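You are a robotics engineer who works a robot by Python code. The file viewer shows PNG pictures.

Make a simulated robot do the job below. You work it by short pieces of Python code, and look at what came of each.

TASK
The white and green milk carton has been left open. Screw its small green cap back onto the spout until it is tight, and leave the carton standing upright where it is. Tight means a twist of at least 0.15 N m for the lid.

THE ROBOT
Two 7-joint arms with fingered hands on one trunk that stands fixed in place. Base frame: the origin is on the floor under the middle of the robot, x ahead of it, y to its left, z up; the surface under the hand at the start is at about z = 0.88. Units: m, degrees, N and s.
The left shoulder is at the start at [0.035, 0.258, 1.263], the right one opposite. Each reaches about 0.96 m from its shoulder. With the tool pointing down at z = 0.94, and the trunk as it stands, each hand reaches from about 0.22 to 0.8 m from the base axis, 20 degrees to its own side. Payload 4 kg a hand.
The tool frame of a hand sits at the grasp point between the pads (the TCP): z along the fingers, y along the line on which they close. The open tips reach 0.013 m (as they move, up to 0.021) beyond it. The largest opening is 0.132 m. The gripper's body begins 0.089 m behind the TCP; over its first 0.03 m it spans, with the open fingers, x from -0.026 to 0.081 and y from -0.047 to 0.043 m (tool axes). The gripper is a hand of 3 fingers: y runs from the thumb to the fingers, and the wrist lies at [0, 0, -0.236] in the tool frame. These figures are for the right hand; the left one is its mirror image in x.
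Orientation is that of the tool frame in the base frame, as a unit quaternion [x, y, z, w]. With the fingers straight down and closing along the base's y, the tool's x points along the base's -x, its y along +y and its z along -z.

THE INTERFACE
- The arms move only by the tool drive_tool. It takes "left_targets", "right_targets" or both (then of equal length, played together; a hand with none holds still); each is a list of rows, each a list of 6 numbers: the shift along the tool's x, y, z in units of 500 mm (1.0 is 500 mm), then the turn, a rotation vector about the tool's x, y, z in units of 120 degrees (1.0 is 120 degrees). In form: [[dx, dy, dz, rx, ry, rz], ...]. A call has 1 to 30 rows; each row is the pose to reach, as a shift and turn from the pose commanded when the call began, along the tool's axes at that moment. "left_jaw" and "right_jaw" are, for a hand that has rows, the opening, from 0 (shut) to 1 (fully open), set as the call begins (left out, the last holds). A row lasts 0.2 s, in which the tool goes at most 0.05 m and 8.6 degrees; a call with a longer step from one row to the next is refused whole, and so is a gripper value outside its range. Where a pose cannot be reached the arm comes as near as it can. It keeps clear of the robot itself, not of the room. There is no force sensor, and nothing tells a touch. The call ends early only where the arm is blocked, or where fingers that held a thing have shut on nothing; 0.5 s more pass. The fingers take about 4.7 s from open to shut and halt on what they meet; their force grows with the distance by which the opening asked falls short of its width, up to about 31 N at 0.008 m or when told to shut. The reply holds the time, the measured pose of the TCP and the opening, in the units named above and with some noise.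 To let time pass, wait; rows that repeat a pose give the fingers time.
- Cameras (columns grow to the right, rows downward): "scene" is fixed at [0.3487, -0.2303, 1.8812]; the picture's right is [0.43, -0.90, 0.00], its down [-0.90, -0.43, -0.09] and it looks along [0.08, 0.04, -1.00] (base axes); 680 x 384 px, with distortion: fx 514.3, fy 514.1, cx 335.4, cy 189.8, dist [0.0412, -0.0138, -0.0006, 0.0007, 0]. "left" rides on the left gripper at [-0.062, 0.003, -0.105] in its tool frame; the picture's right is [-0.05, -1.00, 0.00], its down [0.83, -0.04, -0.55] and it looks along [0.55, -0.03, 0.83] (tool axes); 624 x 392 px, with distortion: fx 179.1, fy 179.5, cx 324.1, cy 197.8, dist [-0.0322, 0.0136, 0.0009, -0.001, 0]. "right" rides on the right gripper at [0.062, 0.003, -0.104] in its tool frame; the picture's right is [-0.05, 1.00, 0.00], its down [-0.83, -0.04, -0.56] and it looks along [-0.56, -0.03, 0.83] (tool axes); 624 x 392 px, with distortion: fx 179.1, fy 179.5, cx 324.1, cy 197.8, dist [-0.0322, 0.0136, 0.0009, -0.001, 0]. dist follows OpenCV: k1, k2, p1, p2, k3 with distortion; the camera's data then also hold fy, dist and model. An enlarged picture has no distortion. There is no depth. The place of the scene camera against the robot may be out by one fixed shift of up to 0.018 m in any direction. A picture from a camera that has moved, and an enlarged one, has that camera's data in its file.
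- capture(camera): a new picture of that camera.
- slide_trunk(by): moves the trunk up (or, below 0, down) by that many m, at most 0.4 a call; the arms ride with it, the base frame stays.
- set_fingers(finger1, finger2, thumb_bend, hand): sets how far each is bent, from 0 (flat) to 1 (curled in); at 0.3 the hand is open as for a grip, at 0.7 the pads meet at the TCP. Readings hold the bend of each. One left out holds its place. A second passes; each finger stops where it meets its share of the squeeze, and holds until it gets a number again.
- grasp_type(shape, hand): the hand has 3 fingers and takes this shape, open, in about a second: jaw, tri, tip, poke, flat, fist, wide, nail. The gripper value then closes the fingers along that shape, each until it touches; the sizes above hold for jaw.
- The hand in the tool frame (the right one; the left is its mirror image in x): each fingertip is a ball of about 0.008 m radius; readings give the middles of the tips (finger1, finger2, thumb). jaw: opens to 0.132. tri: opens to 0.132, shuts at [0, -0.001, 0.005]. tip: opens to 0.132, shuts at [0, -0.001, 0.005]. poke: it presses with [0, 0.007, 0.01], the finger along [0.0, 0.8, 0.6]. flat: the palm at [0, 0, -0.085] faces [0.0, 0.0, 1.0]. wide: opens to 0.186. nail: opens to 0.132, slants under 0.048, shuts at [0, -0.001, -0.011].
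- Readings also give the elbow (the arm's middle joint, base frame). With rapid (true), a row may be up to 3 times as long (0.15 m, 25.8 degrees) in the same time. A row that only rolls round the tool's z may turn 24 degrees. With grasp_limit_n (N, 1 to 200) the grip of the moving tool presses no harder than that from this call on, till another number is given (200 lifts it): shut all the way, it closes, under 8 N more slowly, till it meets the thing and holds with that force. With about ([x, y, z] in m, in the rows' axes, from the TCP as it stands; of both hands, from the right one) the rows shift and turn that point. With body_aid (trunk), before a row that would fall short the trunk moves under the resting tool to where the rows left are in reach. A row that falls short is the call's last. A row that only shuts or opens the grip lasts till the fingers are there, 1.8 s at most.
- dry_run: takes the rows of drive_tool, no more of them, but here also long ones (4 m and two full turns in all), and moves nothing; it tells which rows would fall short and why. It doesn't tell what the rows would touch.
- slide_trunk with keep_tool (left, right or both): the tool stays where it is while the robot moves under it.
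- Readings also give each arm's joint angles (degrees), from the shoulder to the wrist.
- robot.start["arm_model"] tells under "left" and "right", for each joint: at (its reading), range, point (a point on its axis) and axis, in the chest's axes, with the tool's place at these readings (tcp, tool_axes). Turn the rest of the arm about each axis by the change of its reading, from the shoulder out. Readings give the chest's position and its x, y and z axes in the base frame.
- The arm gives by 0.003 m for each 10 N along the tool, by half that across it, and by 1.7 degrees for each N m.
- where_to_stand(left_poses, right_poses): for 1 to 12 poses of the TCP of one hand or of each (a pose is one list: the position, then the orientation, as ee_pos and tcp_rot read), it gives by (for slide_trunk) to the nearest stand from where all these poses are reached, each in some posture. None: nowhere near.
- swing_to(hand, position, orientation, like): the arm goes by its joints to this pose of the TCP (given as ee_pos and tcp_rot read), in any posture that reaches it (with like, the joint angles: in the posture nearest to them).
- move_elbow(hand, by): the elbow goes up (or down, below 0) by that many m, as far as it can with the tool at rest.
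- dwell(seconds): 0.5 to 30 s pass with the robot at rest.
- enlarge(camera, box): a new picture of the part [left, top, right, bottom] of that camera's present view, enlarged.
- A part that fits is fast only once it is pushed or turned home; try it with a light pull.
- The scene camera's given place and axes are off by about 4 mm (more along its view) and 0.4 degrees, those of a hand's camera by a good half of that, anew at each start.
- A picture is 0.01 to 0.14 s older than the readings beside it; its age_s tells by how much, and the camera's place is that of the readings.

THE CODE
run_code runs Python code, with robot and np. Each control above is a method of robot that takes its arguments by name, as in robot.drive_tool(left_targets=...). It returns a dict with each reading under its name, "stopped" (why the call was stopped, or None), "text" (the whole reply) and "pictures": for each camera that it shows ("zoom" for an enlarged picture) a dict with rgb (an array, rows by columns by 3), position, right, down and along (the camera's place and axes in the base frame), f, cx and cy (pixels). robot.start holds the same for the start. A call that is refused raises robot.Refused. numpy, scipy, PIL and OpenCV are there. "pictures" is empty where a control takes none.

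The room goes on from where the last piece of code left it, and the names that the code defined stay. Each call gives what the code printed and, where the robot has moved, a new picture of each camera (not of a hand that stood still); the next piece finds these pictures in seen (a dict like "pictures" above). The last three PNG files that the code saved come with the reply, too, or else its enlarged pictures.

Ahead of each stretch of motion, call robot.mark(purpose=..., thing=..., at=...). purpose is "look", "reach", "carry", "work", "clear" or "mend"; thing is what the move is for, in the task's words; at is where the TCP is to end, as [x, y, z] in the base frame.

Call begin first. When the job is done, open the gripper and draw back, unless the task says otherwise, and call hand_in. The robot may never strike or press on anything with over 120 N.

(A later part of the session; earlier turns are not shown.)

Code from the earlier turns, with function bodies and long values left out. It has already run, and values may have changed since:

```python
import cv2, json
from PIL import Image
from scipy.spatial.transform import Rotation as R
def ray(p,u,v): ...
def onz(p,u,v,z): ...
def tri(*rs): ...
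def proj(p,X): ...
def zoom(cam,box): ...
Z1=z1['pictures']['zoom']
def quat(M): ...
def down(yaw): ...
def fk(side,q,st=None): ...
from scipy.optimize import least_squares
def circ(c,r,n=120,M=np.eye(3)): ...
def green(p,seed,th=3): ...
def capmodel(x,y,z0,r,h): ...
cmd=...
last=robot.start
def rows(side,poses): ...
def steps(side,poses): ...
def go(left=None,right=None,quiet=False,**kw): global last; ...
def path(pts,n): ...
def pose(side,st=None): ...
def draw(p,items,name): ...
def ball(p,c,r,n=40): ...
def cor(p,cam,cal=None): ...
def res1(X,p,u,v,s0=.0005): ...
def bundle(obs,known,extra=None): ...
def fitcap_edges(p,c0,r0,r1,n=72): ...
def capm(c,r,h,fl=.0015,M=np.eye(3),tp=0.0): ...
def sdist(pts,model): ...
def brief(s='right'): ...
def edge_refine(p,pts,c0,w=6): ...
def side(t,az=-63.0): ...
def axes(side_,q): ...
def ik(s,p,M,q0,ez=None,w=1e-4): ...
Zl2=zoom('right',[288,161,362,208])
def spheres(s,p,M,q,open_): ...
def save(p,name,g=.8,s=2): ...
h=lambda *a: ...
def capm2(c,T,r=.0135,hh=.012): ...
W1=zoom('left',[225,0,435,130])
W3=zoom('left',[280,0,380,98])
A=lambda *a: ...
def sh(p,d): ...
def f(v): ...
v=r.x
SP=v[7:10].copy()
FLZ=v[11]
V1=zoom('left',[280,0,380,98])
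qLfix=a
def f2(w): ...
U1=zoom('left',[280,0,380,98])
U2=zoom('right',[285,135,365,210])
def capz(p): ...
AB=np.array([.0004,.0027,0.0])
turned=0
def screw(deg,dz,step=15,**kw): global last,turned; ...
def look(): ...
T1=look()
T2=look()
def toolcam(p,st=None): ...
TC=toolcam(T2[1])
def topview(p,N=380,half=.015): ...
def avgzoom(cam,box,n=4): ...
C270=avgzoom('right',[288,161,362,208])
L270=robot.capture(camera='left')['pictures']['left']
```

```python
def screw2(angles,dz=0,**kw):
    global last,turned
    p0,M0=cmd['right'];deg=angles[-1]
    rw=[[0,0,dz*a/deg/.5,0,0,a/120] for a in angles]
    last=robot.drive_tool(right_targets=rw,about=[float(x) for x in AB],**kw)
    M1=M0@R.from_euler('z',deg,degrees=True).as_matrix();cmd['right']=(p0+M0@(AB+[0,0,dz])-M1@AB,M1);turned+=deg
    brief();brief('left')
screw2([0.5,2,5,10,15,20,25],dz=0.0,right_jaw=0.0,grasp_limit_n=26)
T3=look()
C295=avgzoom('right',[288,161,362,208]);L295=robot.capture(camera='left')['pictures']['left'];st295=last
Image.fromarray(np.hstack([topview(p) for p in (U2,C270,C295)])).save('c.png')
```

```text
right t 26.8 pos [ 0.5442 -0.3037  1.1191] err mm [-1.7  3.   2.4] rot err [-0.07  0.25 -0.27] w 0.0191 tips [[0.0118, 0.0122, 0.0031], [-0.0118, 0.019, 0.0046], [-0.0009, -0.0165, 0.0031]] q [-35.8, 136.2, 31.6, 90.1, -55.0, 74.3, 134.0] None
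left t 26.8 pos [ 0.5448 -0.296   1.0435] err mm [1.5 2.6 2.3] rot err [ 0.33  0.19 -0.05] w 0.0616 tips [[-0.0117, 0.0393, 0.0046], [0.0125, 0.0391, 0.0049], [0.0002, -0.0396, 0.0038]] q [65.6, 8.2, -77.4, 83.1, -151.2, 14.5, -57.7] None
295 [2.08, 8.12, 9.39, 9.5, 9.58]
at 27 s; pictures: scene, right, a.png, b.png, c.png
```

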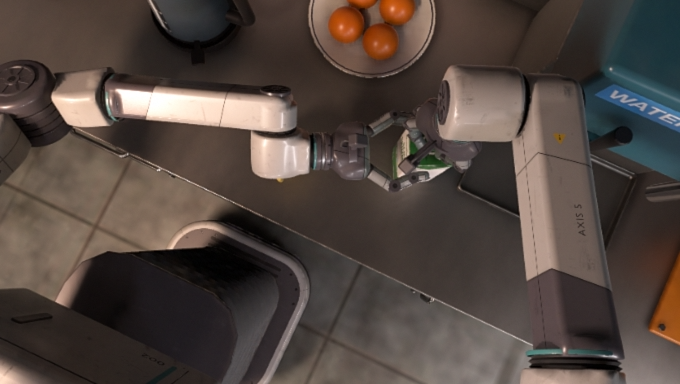

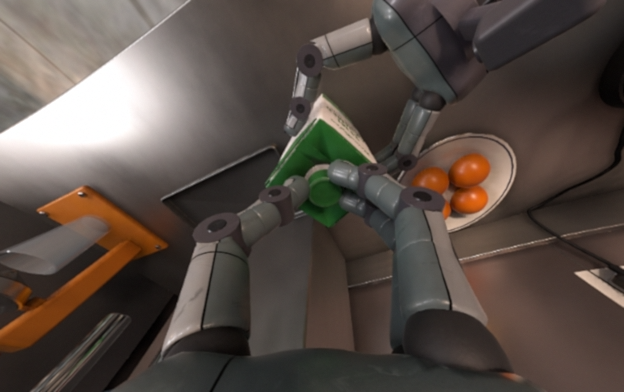

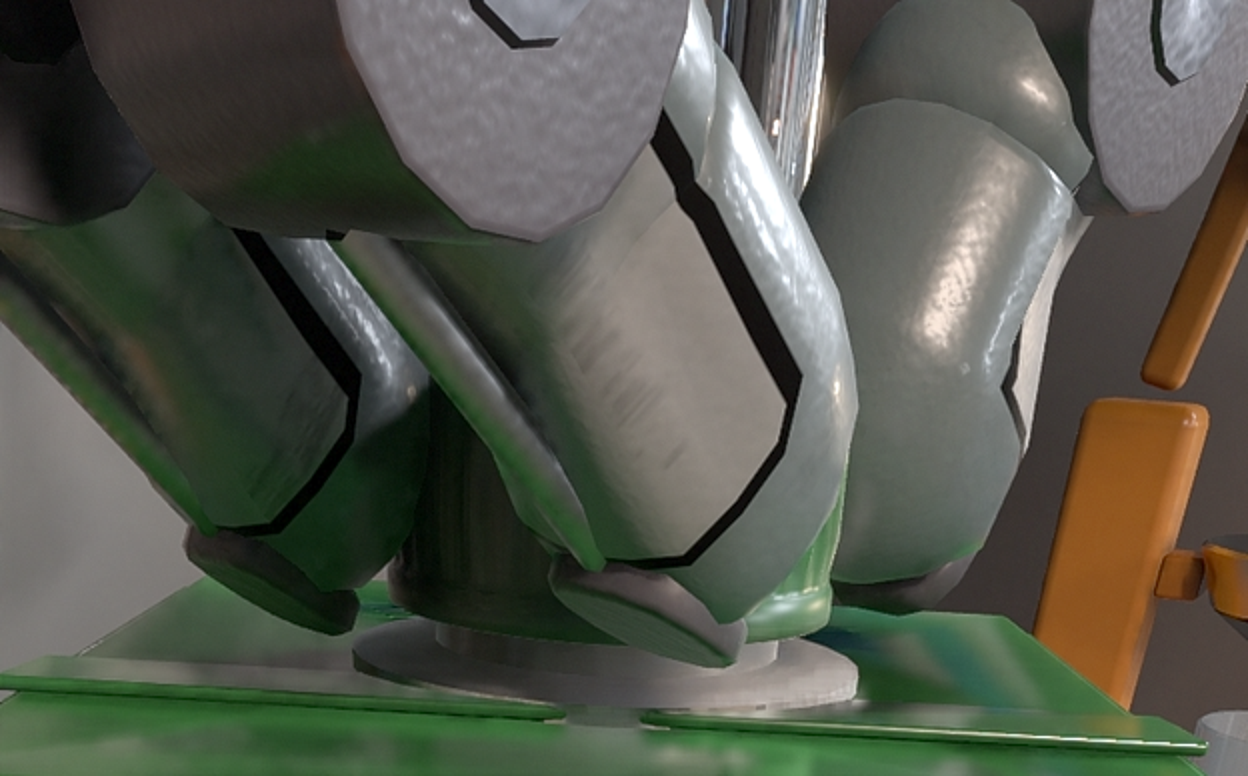

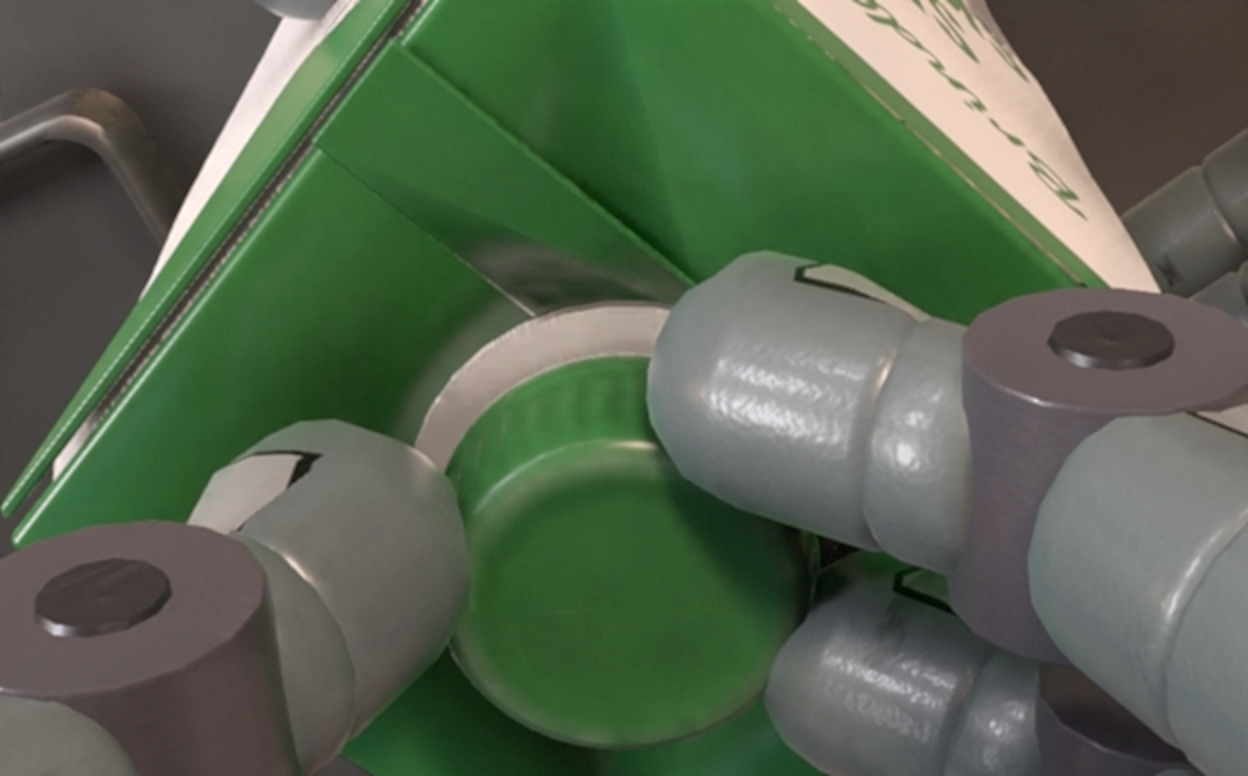

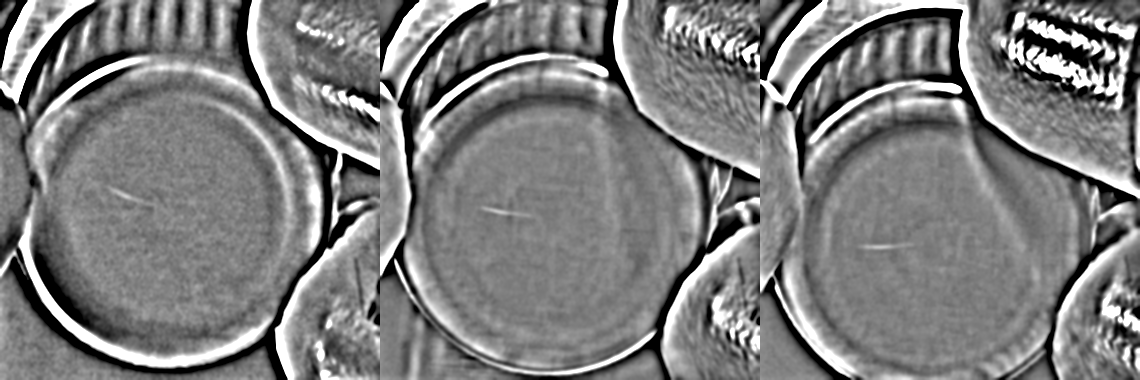

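```python
R295=seen['right']
Q1=zoom('scene',[375,105,475,195])
Image.fromarray(np.hstack([Z1['rgb'],Q1['rgb']])).save('a.png')
Q2=zoom('left',[225,0,435,130])
Image.fromarray(np.vstack([W1['rgb'],Q2['rgb']])).save('b.png')
Image.fromarray(np.hstack([L270['rgb'],L295['rgb']])).save('c.png')
print(last['text'])
```

```text
time: 26.8
left_ee_pos: [0.5448, -0.296, 1.0435]
left_tcp_rot: [0.396, 0.647, -0.341, 0.555]
left_gripper_width: 0.0616
left_shape: jaw
left_bend: [0.51, 0.51, 0.5]
left_fingertips: [[-0.0117, 0.0393, 0.0046], [0.0125, 0.0391, 0.0049], [0.0002, -0.0396, 0.0038]]
left_joint angles: [65.6, 8.2, -77.4, 83.1, -151.2, 14.5, -57.7]
left_elbow: [0.3372, 0.2758, 1.1063]
right_ee_pos: [0.5442, -0.3037, 1.1191]
right_tcp_rot: [0.18, 0.984, 0.001, -0.002]
right_gripper_width: 0.0191
right_shape: jaw
right_bend: [0.68, 0.64, 0.64]
right_fingertips: [[0.0118, 0.0122, 0.0031], [-0.0118, 0.019, 0.0046], [-0.0009, -0.0165, 0.0031]]
right_joint angles: [-35.8, 136.2, 31.6, 90.1, -55.0, 74.3, 134.0]
right_elbow: [0.2235, -0.4812, 1.4428]
right joints allow a turn about the tool's z of: [40.0, -310.0]
trunk travel left (down, up): [-0.292, 0.169]
chest position: [-0.0003, -0.0022, 1.2649]
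chest axes: [[0.9969, 0.0001, -0.0788], [0.0, 1.0, 0.0013], [0.0788, -0.0013, 0.9969]]
at 27 s; pictures: a.png, b.png, c.png
```

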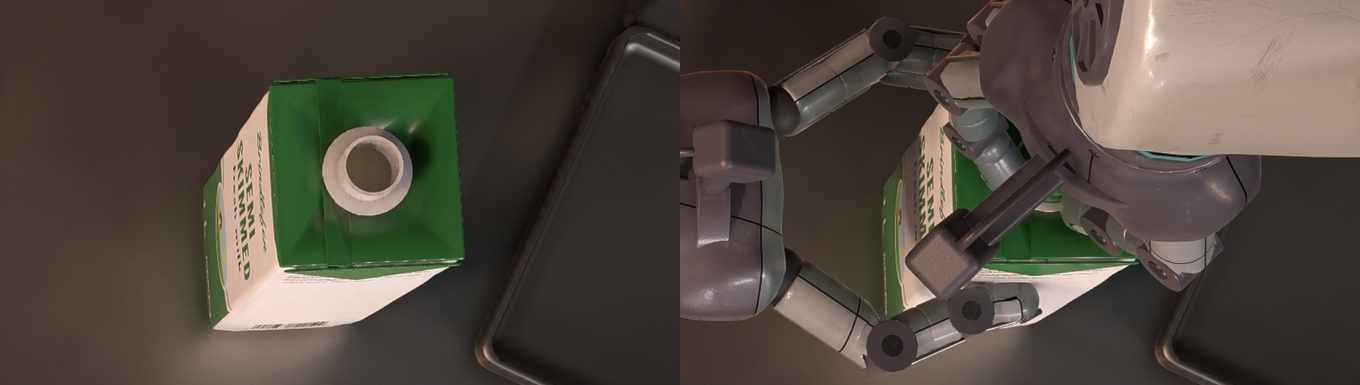

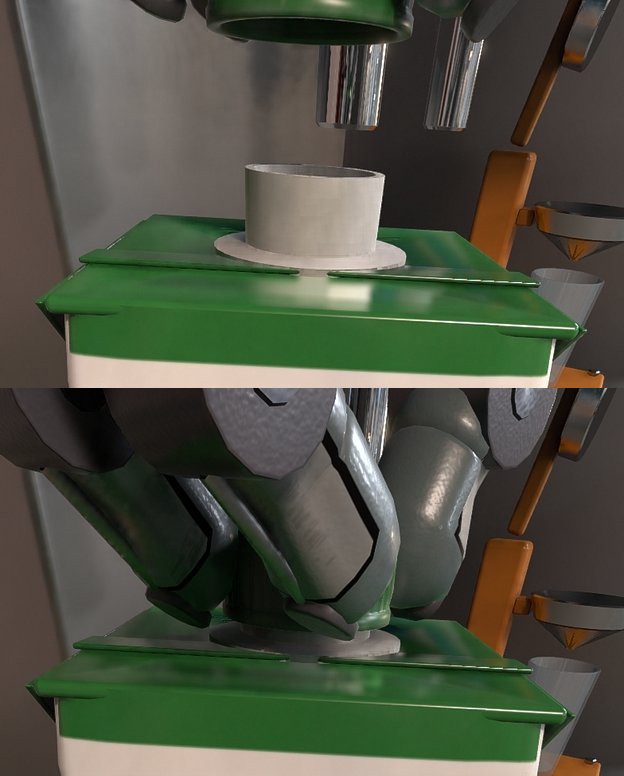

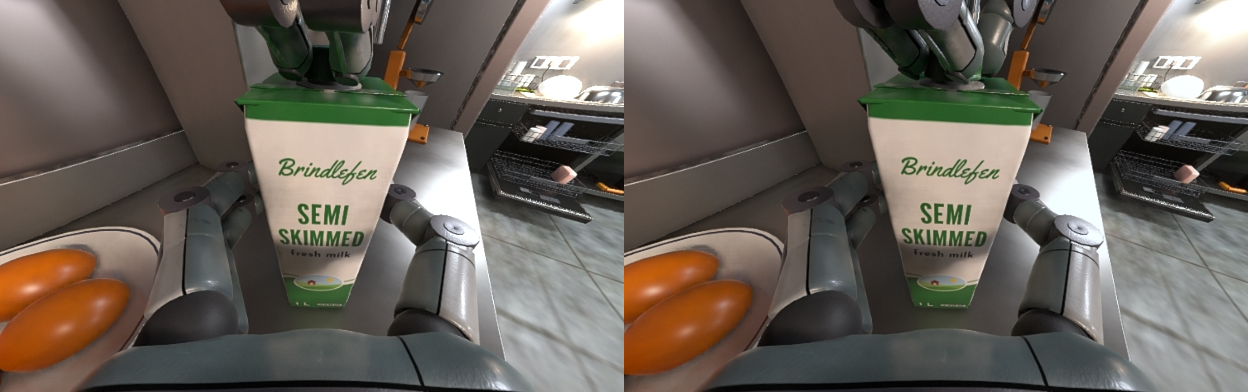

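```python
screw2([2,6,10,14,18,22],dz=0.0,right_jaw=0.0,grasp_limit_n=31)
T4=look()
C317=avgzoom('right',[288,161,362,214]);L317=robot.capture(camera='left')['pictures']['left'];st317=last
Image.fromarray(np.hstack([topview(p) for p in (C270,C295,C317)])).save('c.png')
```

```text
right t 28.5 pos [ 0.5423 -0.3023  1.1183] err mm [-2.6  4.   1.6] rot err [-0.06  0.15 -0.08] w 0.0188 tips [[0.0126, 0.0054, 0.001], [-0.013, 0.0204, 0.0054], [-0.0001, -0.0157, 0.0017]] q [-34.4, 137.5, 29.0, 90.7, -53.2, 72.5, 155.4] None
left t 28.5 pos [ 0.545  -0.2976  1.0428] err mm [1.7 1.  1.6] rot err [ 0.22  0.08 -0.08] w 0.0616 tips [[-0.0117, 0.0393, 0.0046], [0.0125, 0.0391, 0.0049], [0.0002, -0.0396, 0.0038]] q [65.6, 7.9, -77.5, 82.7, -151.2, 14.3, -57.7] None
317 [2.45, 6.53, 9.39, 9.5, 9.58]
at 28 s; pictures: scene, right, a.png, b.png, c.png
```

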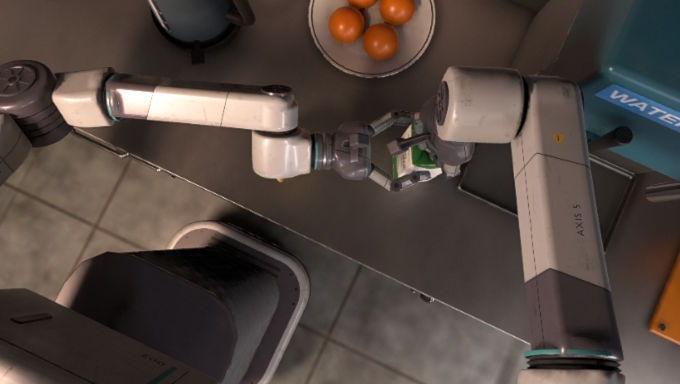

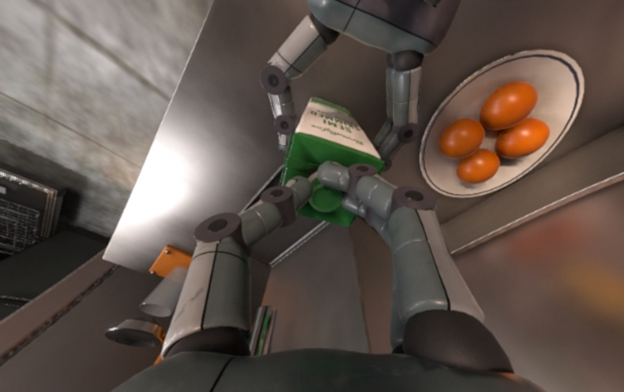

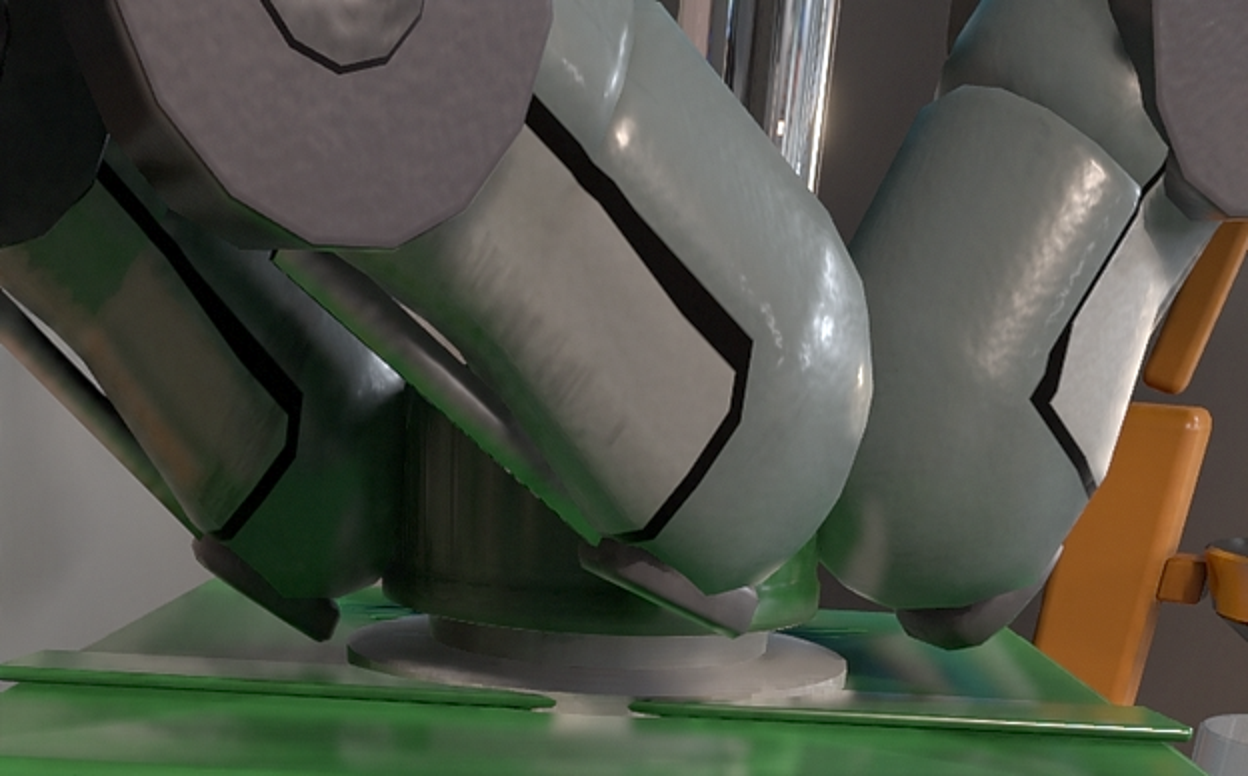

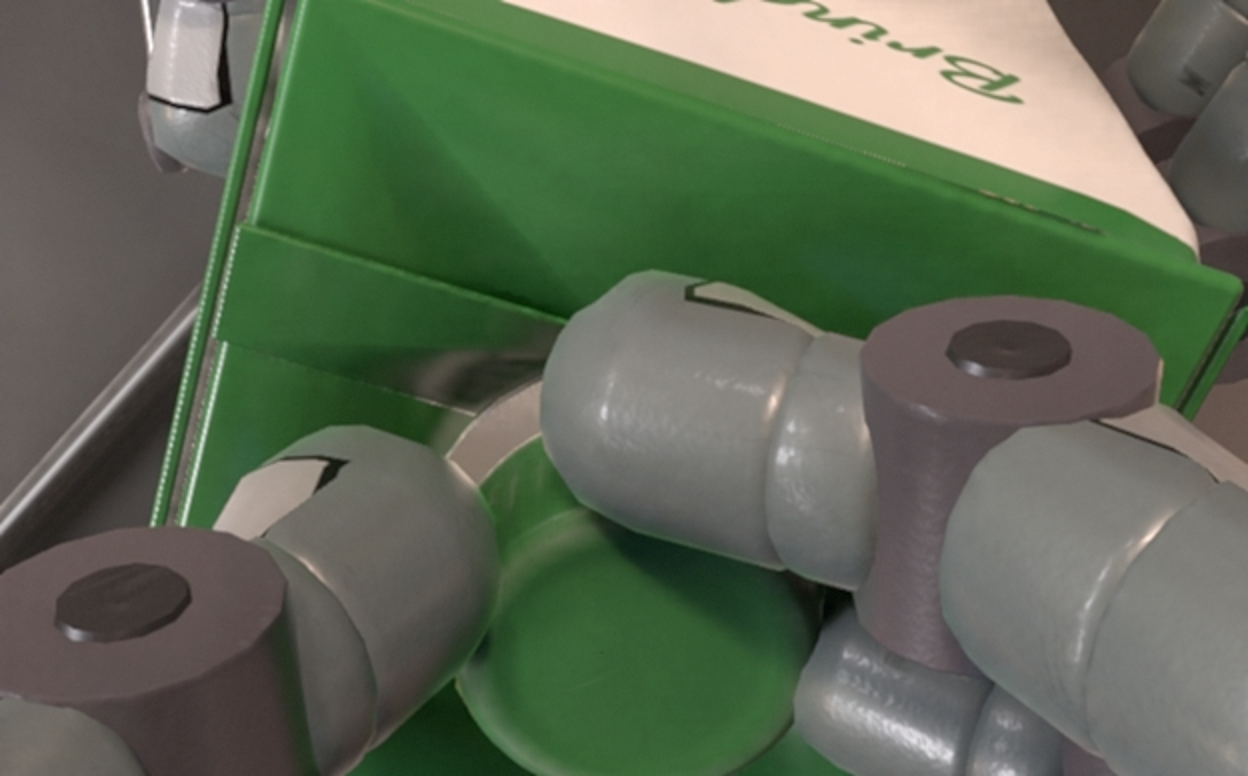

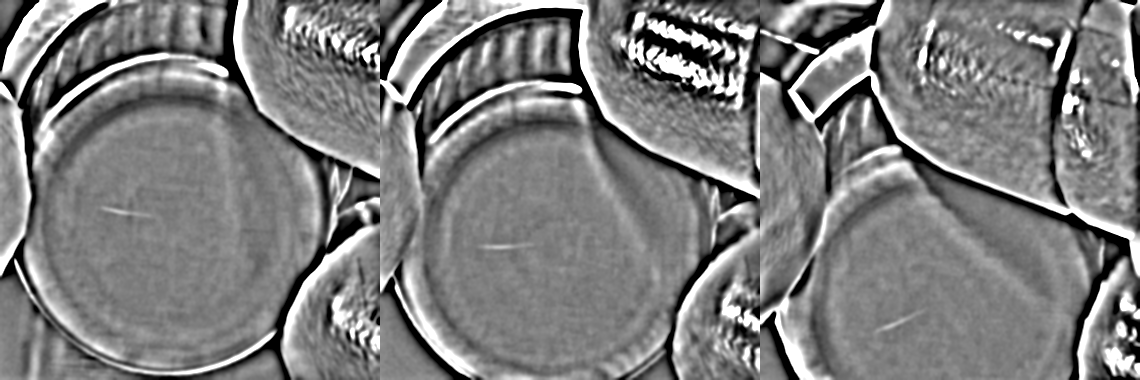

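```python
R317=seen['right']
Q3=zoom('scene',[375,105,475,195])
Image.fromarray(np.hstack([Z1['rgb'],Q3['rgb']])).save('a.png')
def gray(p):
    g=np.log(p['rgb'].astype(np.float32).mean(2)+8);return cv2.GaussianBlur(g,(0,0),1)-cv2.GaussianBlur(g,(0,0),8)
def shift(a,b,box):
    l,t,r_,bt=box;ga,gb=gray(a),gray(b);W=np.array([[1,0,l],[0,1,t]],np.float32)
    m=cv2.matchTemplate(gb[max(t-12,0):bt+12,max(l-12,0):r_+12],ga[t:bt,l:r_],cv2.TM_CCOEFF_NORMED);y,x=np.unravel_index(m.argmax(),m.shape)
    W[0,2]=max(l-12,0)+x;W[1,2]=max(t-12,0)+y
    c,W=cv2.findTransformECC(ga[t:bt,l:r_].copy(),gb,W,cv2.MOTION_TRANSLATION,(3,100,1e-6),None,1)
    return np.array([W[0,2]-l,W[1,2]-t]),c
print('f',W3['f'])
for nm,p in (('hover',V1),('seated',U1),('120',T1[0]),('270',T2[0]),('295',T3[0]),('317',T4[0])):
    print(nm,shift(W3,p,(578,160,612,300)))
boxes={'sockets':(525,50,572,78),'dish':(530,76,615,105),'washer':(500,115,580,200),'juicer':(408,120,435,146),'orange1':(40,275,135,360),'orange2':(10,245,100,290),'wall':(150,120,200,160),'carton top':(275,150,380,190),'carton low':(290,265,350,305)}
for k,b in boxes.items(): print(k,[shift(L270,p,b)[0].round(2) for p in (L295,L317)])
Image.fromarray(np.hstack([L270['rgb'],L317['rgb']])).save('b.png')
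```

```text
f 687.2
hover (array([0.5782, 0.0547], dtype=float32), 0.991205230888199)
seated (array([0.7255, 0.1445], dtype=float32), 0.7776290973180535)
120 (array([-1.0217,  0.6642], dtype=float32), 0.9287762798297297)
270 (array([-1.2219,  1.3477], dtype=float32), 0.9186801021094584)
295 (array([-4.7674,  1.6147], dtype=float32), 0.9127350925818231)
317 (array([-3.5967,  3.2308], dtype=float32), 0.8788606069943105)
sockets [array([-1.67, -0.16], dtype=float32), array([-1.51,  0.15], dtype=float32)]
dish [array([-1.87, -0.33], dtype=float32), array([-1.73,  0.03], dtype=float32)]
washer [array([-1.4 , -0.51], dtype=float32), array([-1.17, -0.16], dtype=float32)]
juicer [array([-1.17, -0.14], dtype=float32), array([-0.75,  0.28], dtype=float32)]
orange1 [array([-0.2 ,  0.98], dtype=float32), array([-0.77,  2.5 ], dtype=float32)]
orange2 [array([-1.44,  1.55], dtype=float32), array([-2.79,  3.08], dtype=float32)]
wall [array([-0.8 ,  0.57], dtype=float32), array([-0.98,  1.18], dtype=float32)]
carton top [array([-1.59, -0.95], dtype=float32), array([-2.74, -3.34], dtype=float32)]
carton low [array([-0.54,  0.49], dtype=float32), array([-0.64,  1.47], dtype=float32)]
at 28 s; pictures: a.png, b.png
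```

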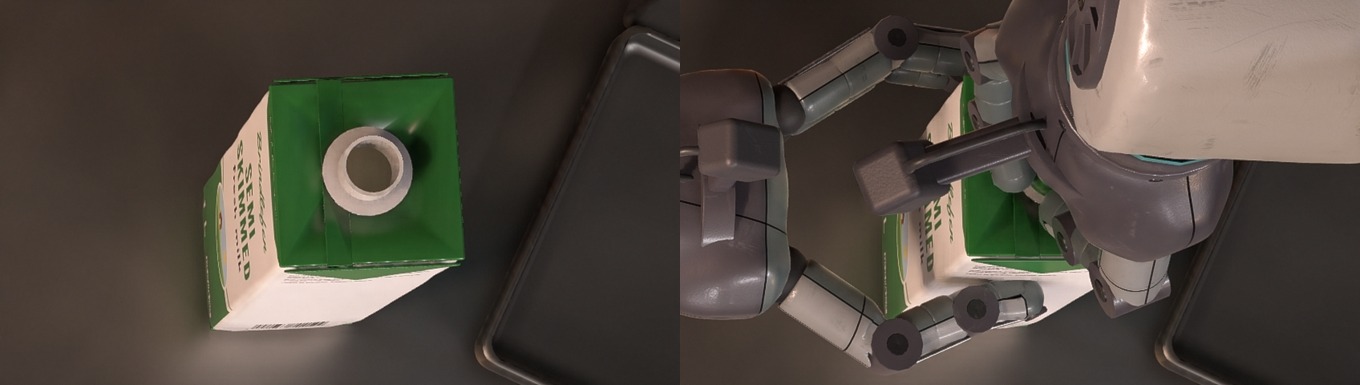

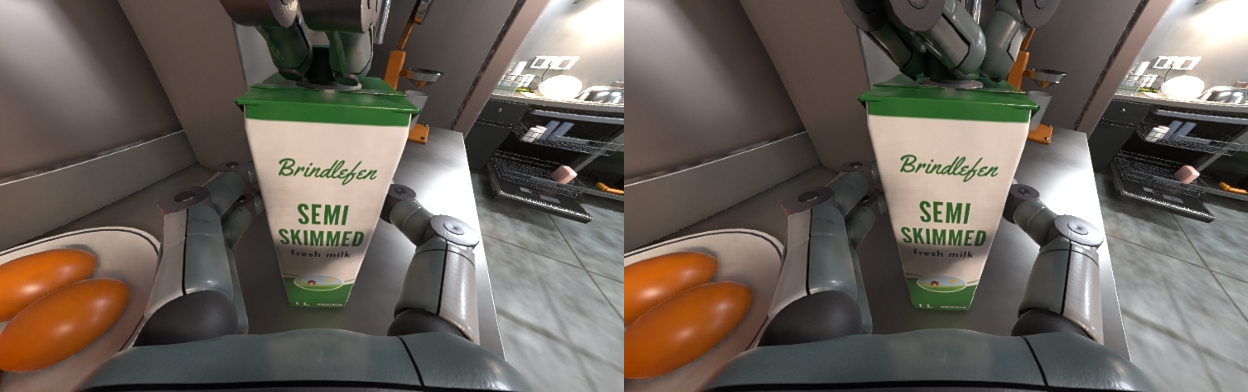

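```python
BX={'juicer':[140,235,200,285],'corner':[85,235,135,280],'oranges':[430,75,560,195],'tap':[240,295,290,345],'edge':[130,40,215,130]}
def snaps(BX): return {k:avgzoom('right',b,2) for k,b in BX.items()}
B0=snaps(BX)
go(right=[cmd['right']],right_jaw=.31,quiet=True);brief();brief('left')
B1=snaps(BX);Rop=robot.capture(camera='right')['pictures']['right'];Lop=robot.capture(camera='left')['pictures']['left'];stop=last
for k in BX:
    try: print(k,B0[k]['f'],B0[k]['cx'],B0[k]['cy'],shift(B0[k],B1[k],(150,70,470,320)))
    except Exception as e: print(k,'fail')
T5=look()
Image.fromarray(np.vstack([np.hstack([B[k]['rgb'][::2,::2] for k in BX]) for B in (B0,B1)]).astype(np.uint8)).save('c.png')
```

```text
right t 30.2 pos [ 0.5449 -0.3043  1.1189] err mm [-0.   2.   2.2] rot err [-0.11  0.04  0.07] w 0.0406 tips [[0.012, 0.0291, 0.0057], [-0.0119, 0.029, 0.0062], [0.0004, -0.0285, 0.0047]] q [-34.5, 137.6, 28.9, 90.4, -53.3, 72.4, 155.4] None
left t 30.2 pos [ 0.5417 -0.2961  1.0426] err mm [-1.6  2.5  1.4] rot err [0.1  0.05 0.02] w 0.0617 tips [[-0.012, 0.0377, 0.0054], [0.0119, 0.0384, 0.0048], [-0.0002, -0.0411, 0.0045]] q [64.8, 8.2, -76.8, 83.6, -152.0, 15.0, -57.9] None
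juicer 1369.9 1507.0 -287.0 (array([ 1.8838, -5.5729], dtype=float32), 0.4643339269281707)
corner 1513.4 2141.8 -314.2 (array([ 3.2657, -4.4346], dtype=float32), 0.9539842824390427)
oranges 567.6 -238.8 397.5 (array([ 4.4584, -7.3698], dtype=float32), 0.9192835321820647)
tap 1354.4 764.3 -739.3 (array([-1.2067, -9.1299], dtype=float32), 0.6302420359637094)
edge 754.6 960.3 677.5 (array([-6.7031, -6.9989], dtype=float32), 0.8859514327455792)
317 [2.08, 2.11, 2.17, 4.35, 3.86]
at 30 s; pictures: scene, right, a.png, b.png, c.png
```

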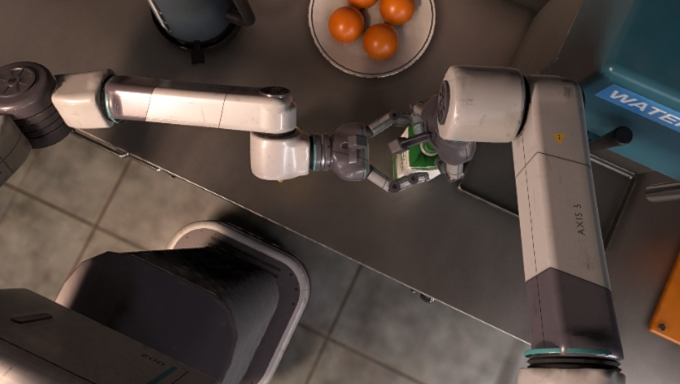

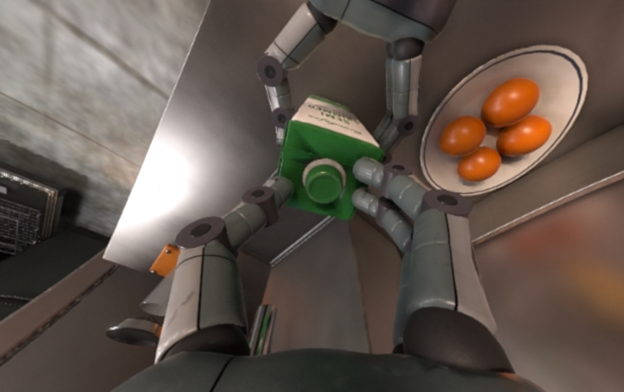

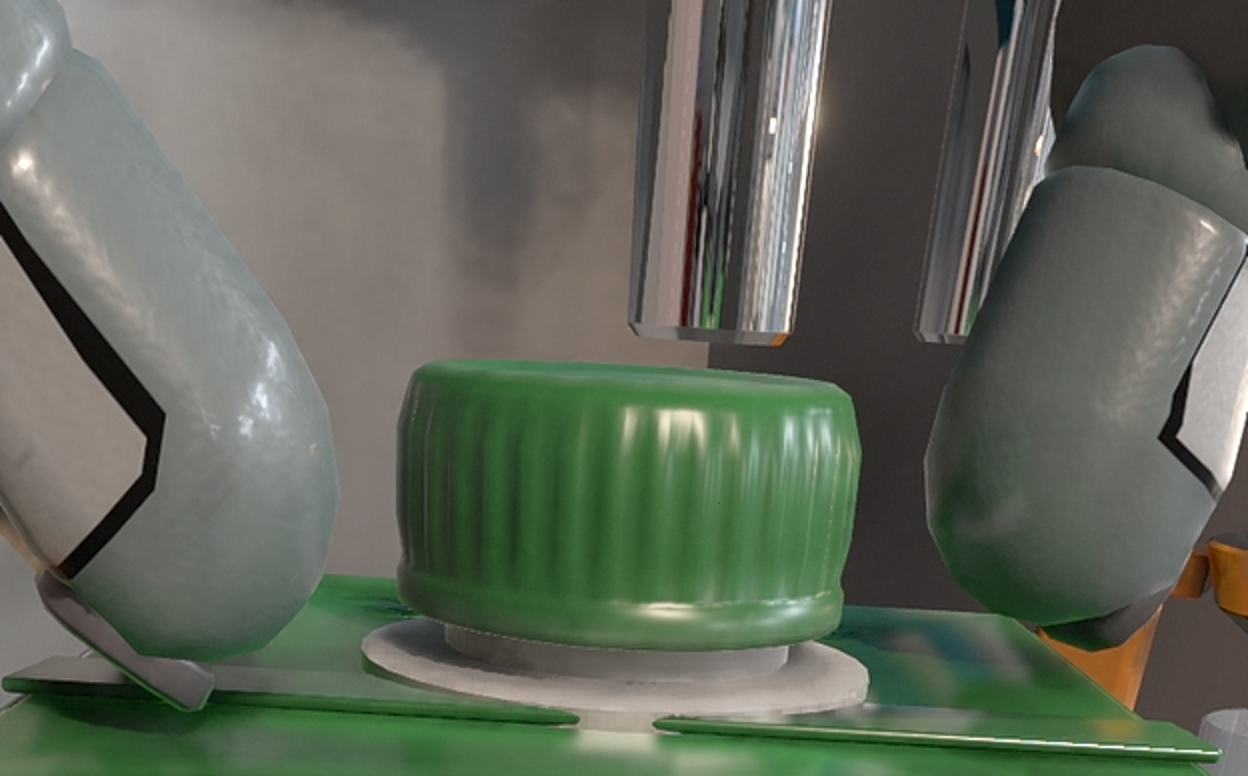

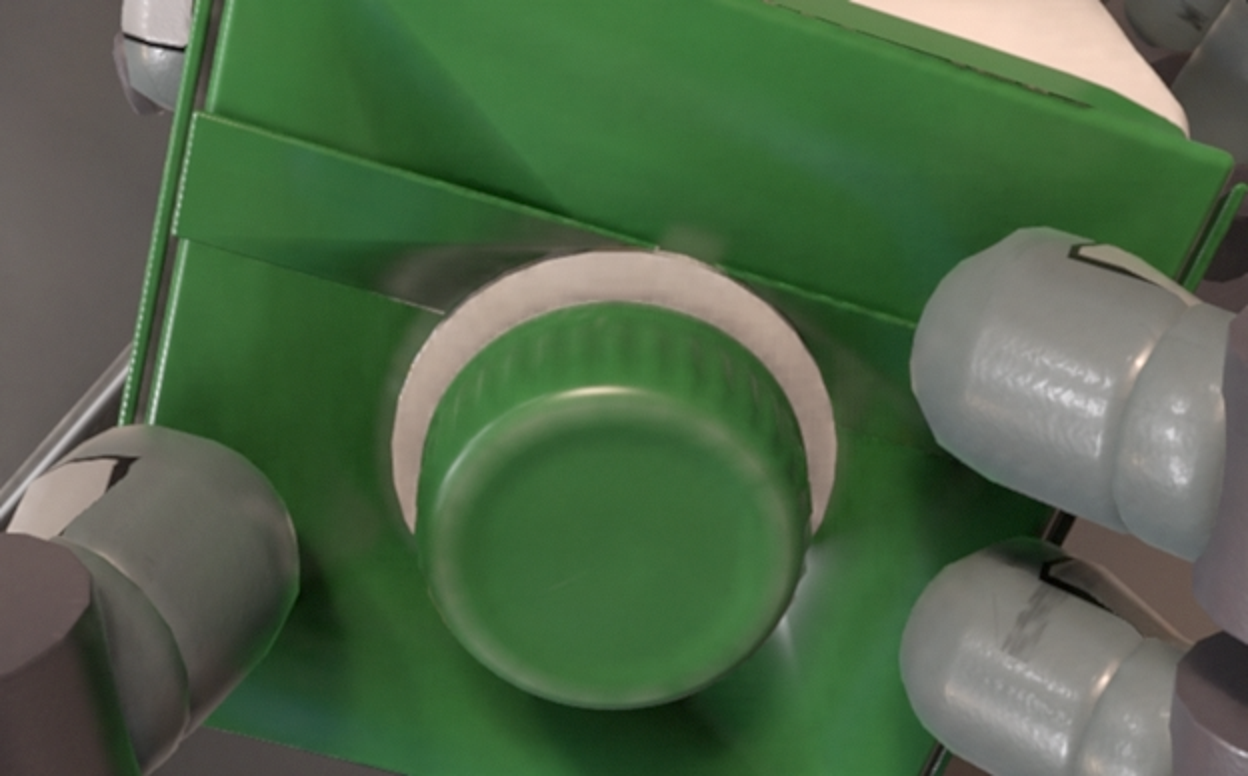

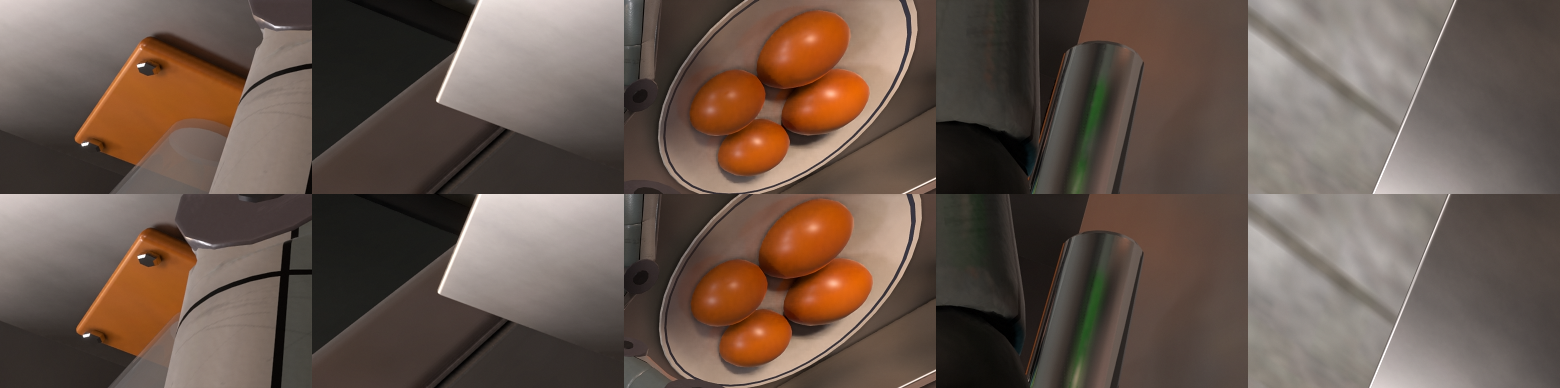

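```python
def spring(Ba,Bb,patches,st):
    p,M=pose('right',st);O=[]
    for k,box,z in patches:
        d,c=shift(Bb[k],Ba[k],box);q=cor(Bb[k],'right');uv=np.array([(box[0]+box[2])/2,(box[1]+box[3])/2])
        O.append((q,onz(q,*uv,z),uv+d));print(k,d.round(2),round(c,3))
    def f(v):
        T=R.from_rotvec(M@v[3:]).as_matrix()
        return np.concatenate([(proj(q,p+T.T@(x-p-M@v[:3]))[0]-uv)/.3 for q,x,uv in O])
    r=least_squares(f,np.zeros(6),x_scale=.001,diff_step=None);sd=np.sqrt(np.diag(np.linalg.inv(r.jac.T@r.jac)))
    print('loaded minus free: shift mm',(r.x[:3]*1e3).round(2),'rot deg',np.degrees(r.x[3:]).round(3),'sd',np.degrees(sd[3:]).round(3),'res',r.fun.round(1))
spring(B0,B1,[('juicer',(255,60,345,160),.89),('juicer',(135,245,215,315),.885),('corner',(215,165,290,240),.881),('oranges',(280,10,460,180),.93),('oranges',(125,130,290,275),.93),('oranges',(180,232,335,355),.93),('oranges',(312,130,495,275),.93),('tap',(262,70,425,150),1.121)],stop)
Ec=np.array([(415,515),(425,440),(462,372),(520,325),(615,301),(700,320),(760,368),(800,450),(811,520),(798,595),(750,660),(690,697),(615,709),(530,692),(470,650),(432,595)])/2
q=cor(T5[1],'right');p,M=pose('right')
def f(w): return sdist(Ec,proj(q,capm2(w,np.eye(3),v[5],v[6])))
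r=least_squares(f,[.546,-.301,1.116],x_scale=.001);print(r.x,'tool',M.T@(r.x-p),np.std(r.fun))
r=least_squares(lambda w:f([w[0],w[1],1.116]),[.546,-.301],x_scale=.001);print(r.x,'tool',M.T@(np.r_[r.x,1.116]-p),np.std(r.fun))
Cop=avgzoom('right',[288,161,362,208])
Image.fromarray(np.hstack([topview(p) for p in (U2,C317,Cop)])).save('a.png')
ribs0=avgzoom('left',[300,42,360,92]);save(ribs0,'b.png')
```

```text
juicer [-1.03  5.65] 0.996
juicer [-2.8   5.48] 0.996
corner [-2.96  5.14] 0.998
oranges [-4.61  8.45] 0.969
oranges [-4.09  7.59] 0.956
oranges [-4.23  6.77] 0.97
oranges [-4.94  7.37] 0.957
tap [0.9  8.55] 0.959
loaded minus free: shift mm [ 2.47 -0.09 -0.26] rot deg [-0.033  0.162 -0.15 ] sd [0.009 0.026 0.007] res [-0.4 -0.1  0.4 -0.8  0.1  0.5 -2.2  2.   2.5 -1.6  2.1 -2.1 -1.   0.7
 -0.3  0.3]
[ 0.543  -0.3023  1.1164] tool [0.0028 0.0002 0.0025] 1.1631376565534797
[ 0.5432 -0.3025] tool [0.0025 0.0002 0.0029] 1.1657472131068527
at 30 s; pictures: a.png, b.png
```

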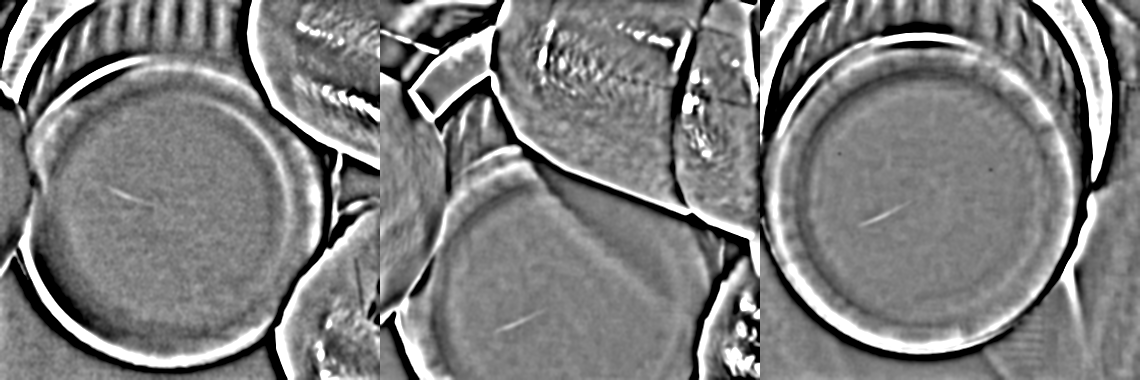

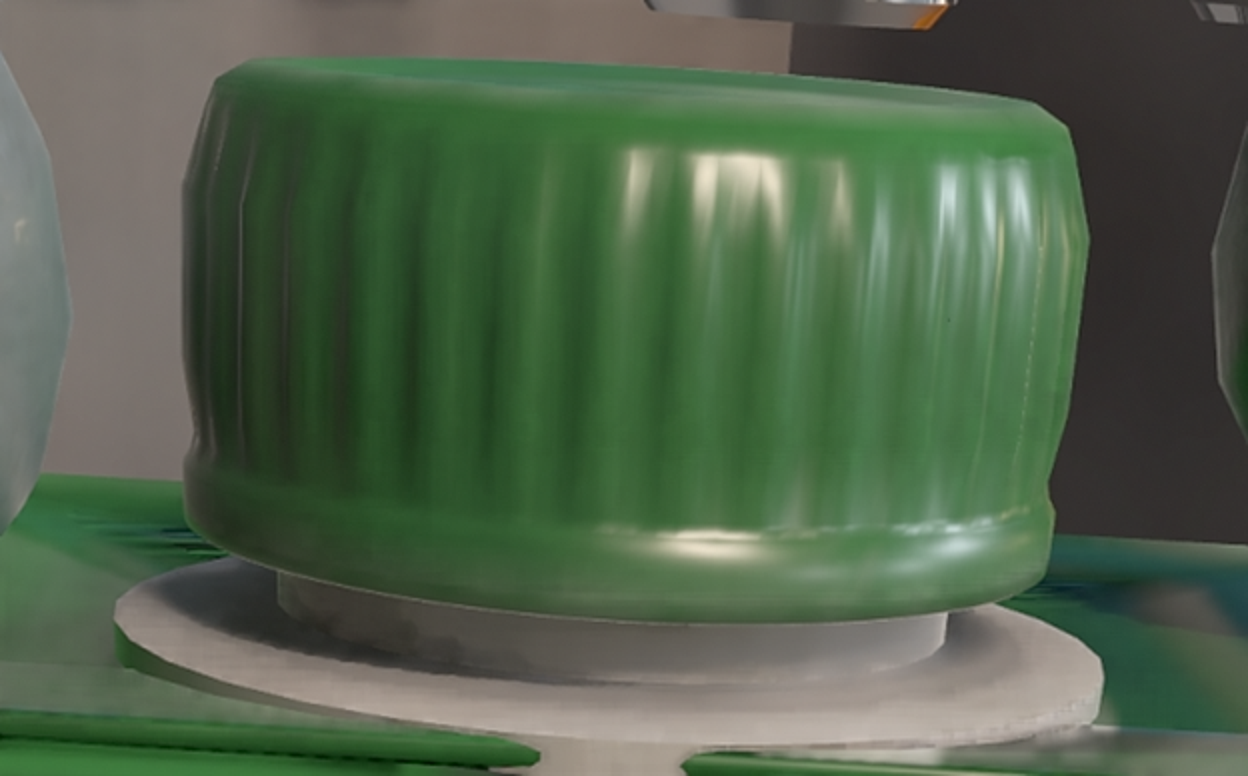

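```python
p0,M0=cmd['right']
capc=p0+M0@[.0007,.0002,0]          # cap axis in commanded coordinates
AB=np.array([.0020,.0022,0.0])
M1=M0@R.from_euler('z',-32,degrees=True).as_matrix();p1=capc-M1@AB
pr=[(p0+(p1-p0)*s,M0@R.from_euler('z',-32*s,degrees=True).as_matrix()) for s in (.25,.5,.75,1)]
robot.mark(purpose='work',thing='small green cap',at=[round(float(x),3) for x in p1+[0,.002,.002]])
go(right=pr,quiet=True);turned-=32;brief()
Cre=avgzoom('right',[288,161,362,208]);Rfree=robot.capture(camera='right')['pictures']['right'];stfree=last
go(right=[cmd['right']],right_jaw=0.0,grasp_limit_n=31,quiet=True);brief()
Cg=avgzoom('right',[288,161,362,208])
T6=look()
Image.fromarray(np.hstack([topview(p) for p in (U2,Cre,Cg)])).save('c.png')
```

```text
right t 31.6 pos [ 0.5451 -0.3049  1.1167] err mm [-1.   3.3  0. ] rot err [ 0.01  0.11 -0.33] w 0.0413 tips [[0.012, 0.0291, 0.0057], [-0.0119, 0.029, 0.0062], [0.0004, -0.0293, 0.0039]] q [-37.0, 135.1, 33.7, 89.7, -56.7, 75.2, 124.4] None
right t 33.7 pos [ 0.5454 -0.3074  1.1186] err mm [-0.7  0.8  1.9] rot err [-0.11  0.01 -0.33] w 0.0197 tips [[0.0124, 0.0183, 0.0053], [-0.0118, 0.0162, 0.0052], [0.0005, -0.0152, 0.0032]] q [-37.0, 135.0, 33.6, 89.7, -56.7, 75.1, 124.4] None
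285 [9.11, 9.27, 9.39, 9.5, 9.58]
at 34 s; pictures: scene, right, a.png, b.png, c.png
```

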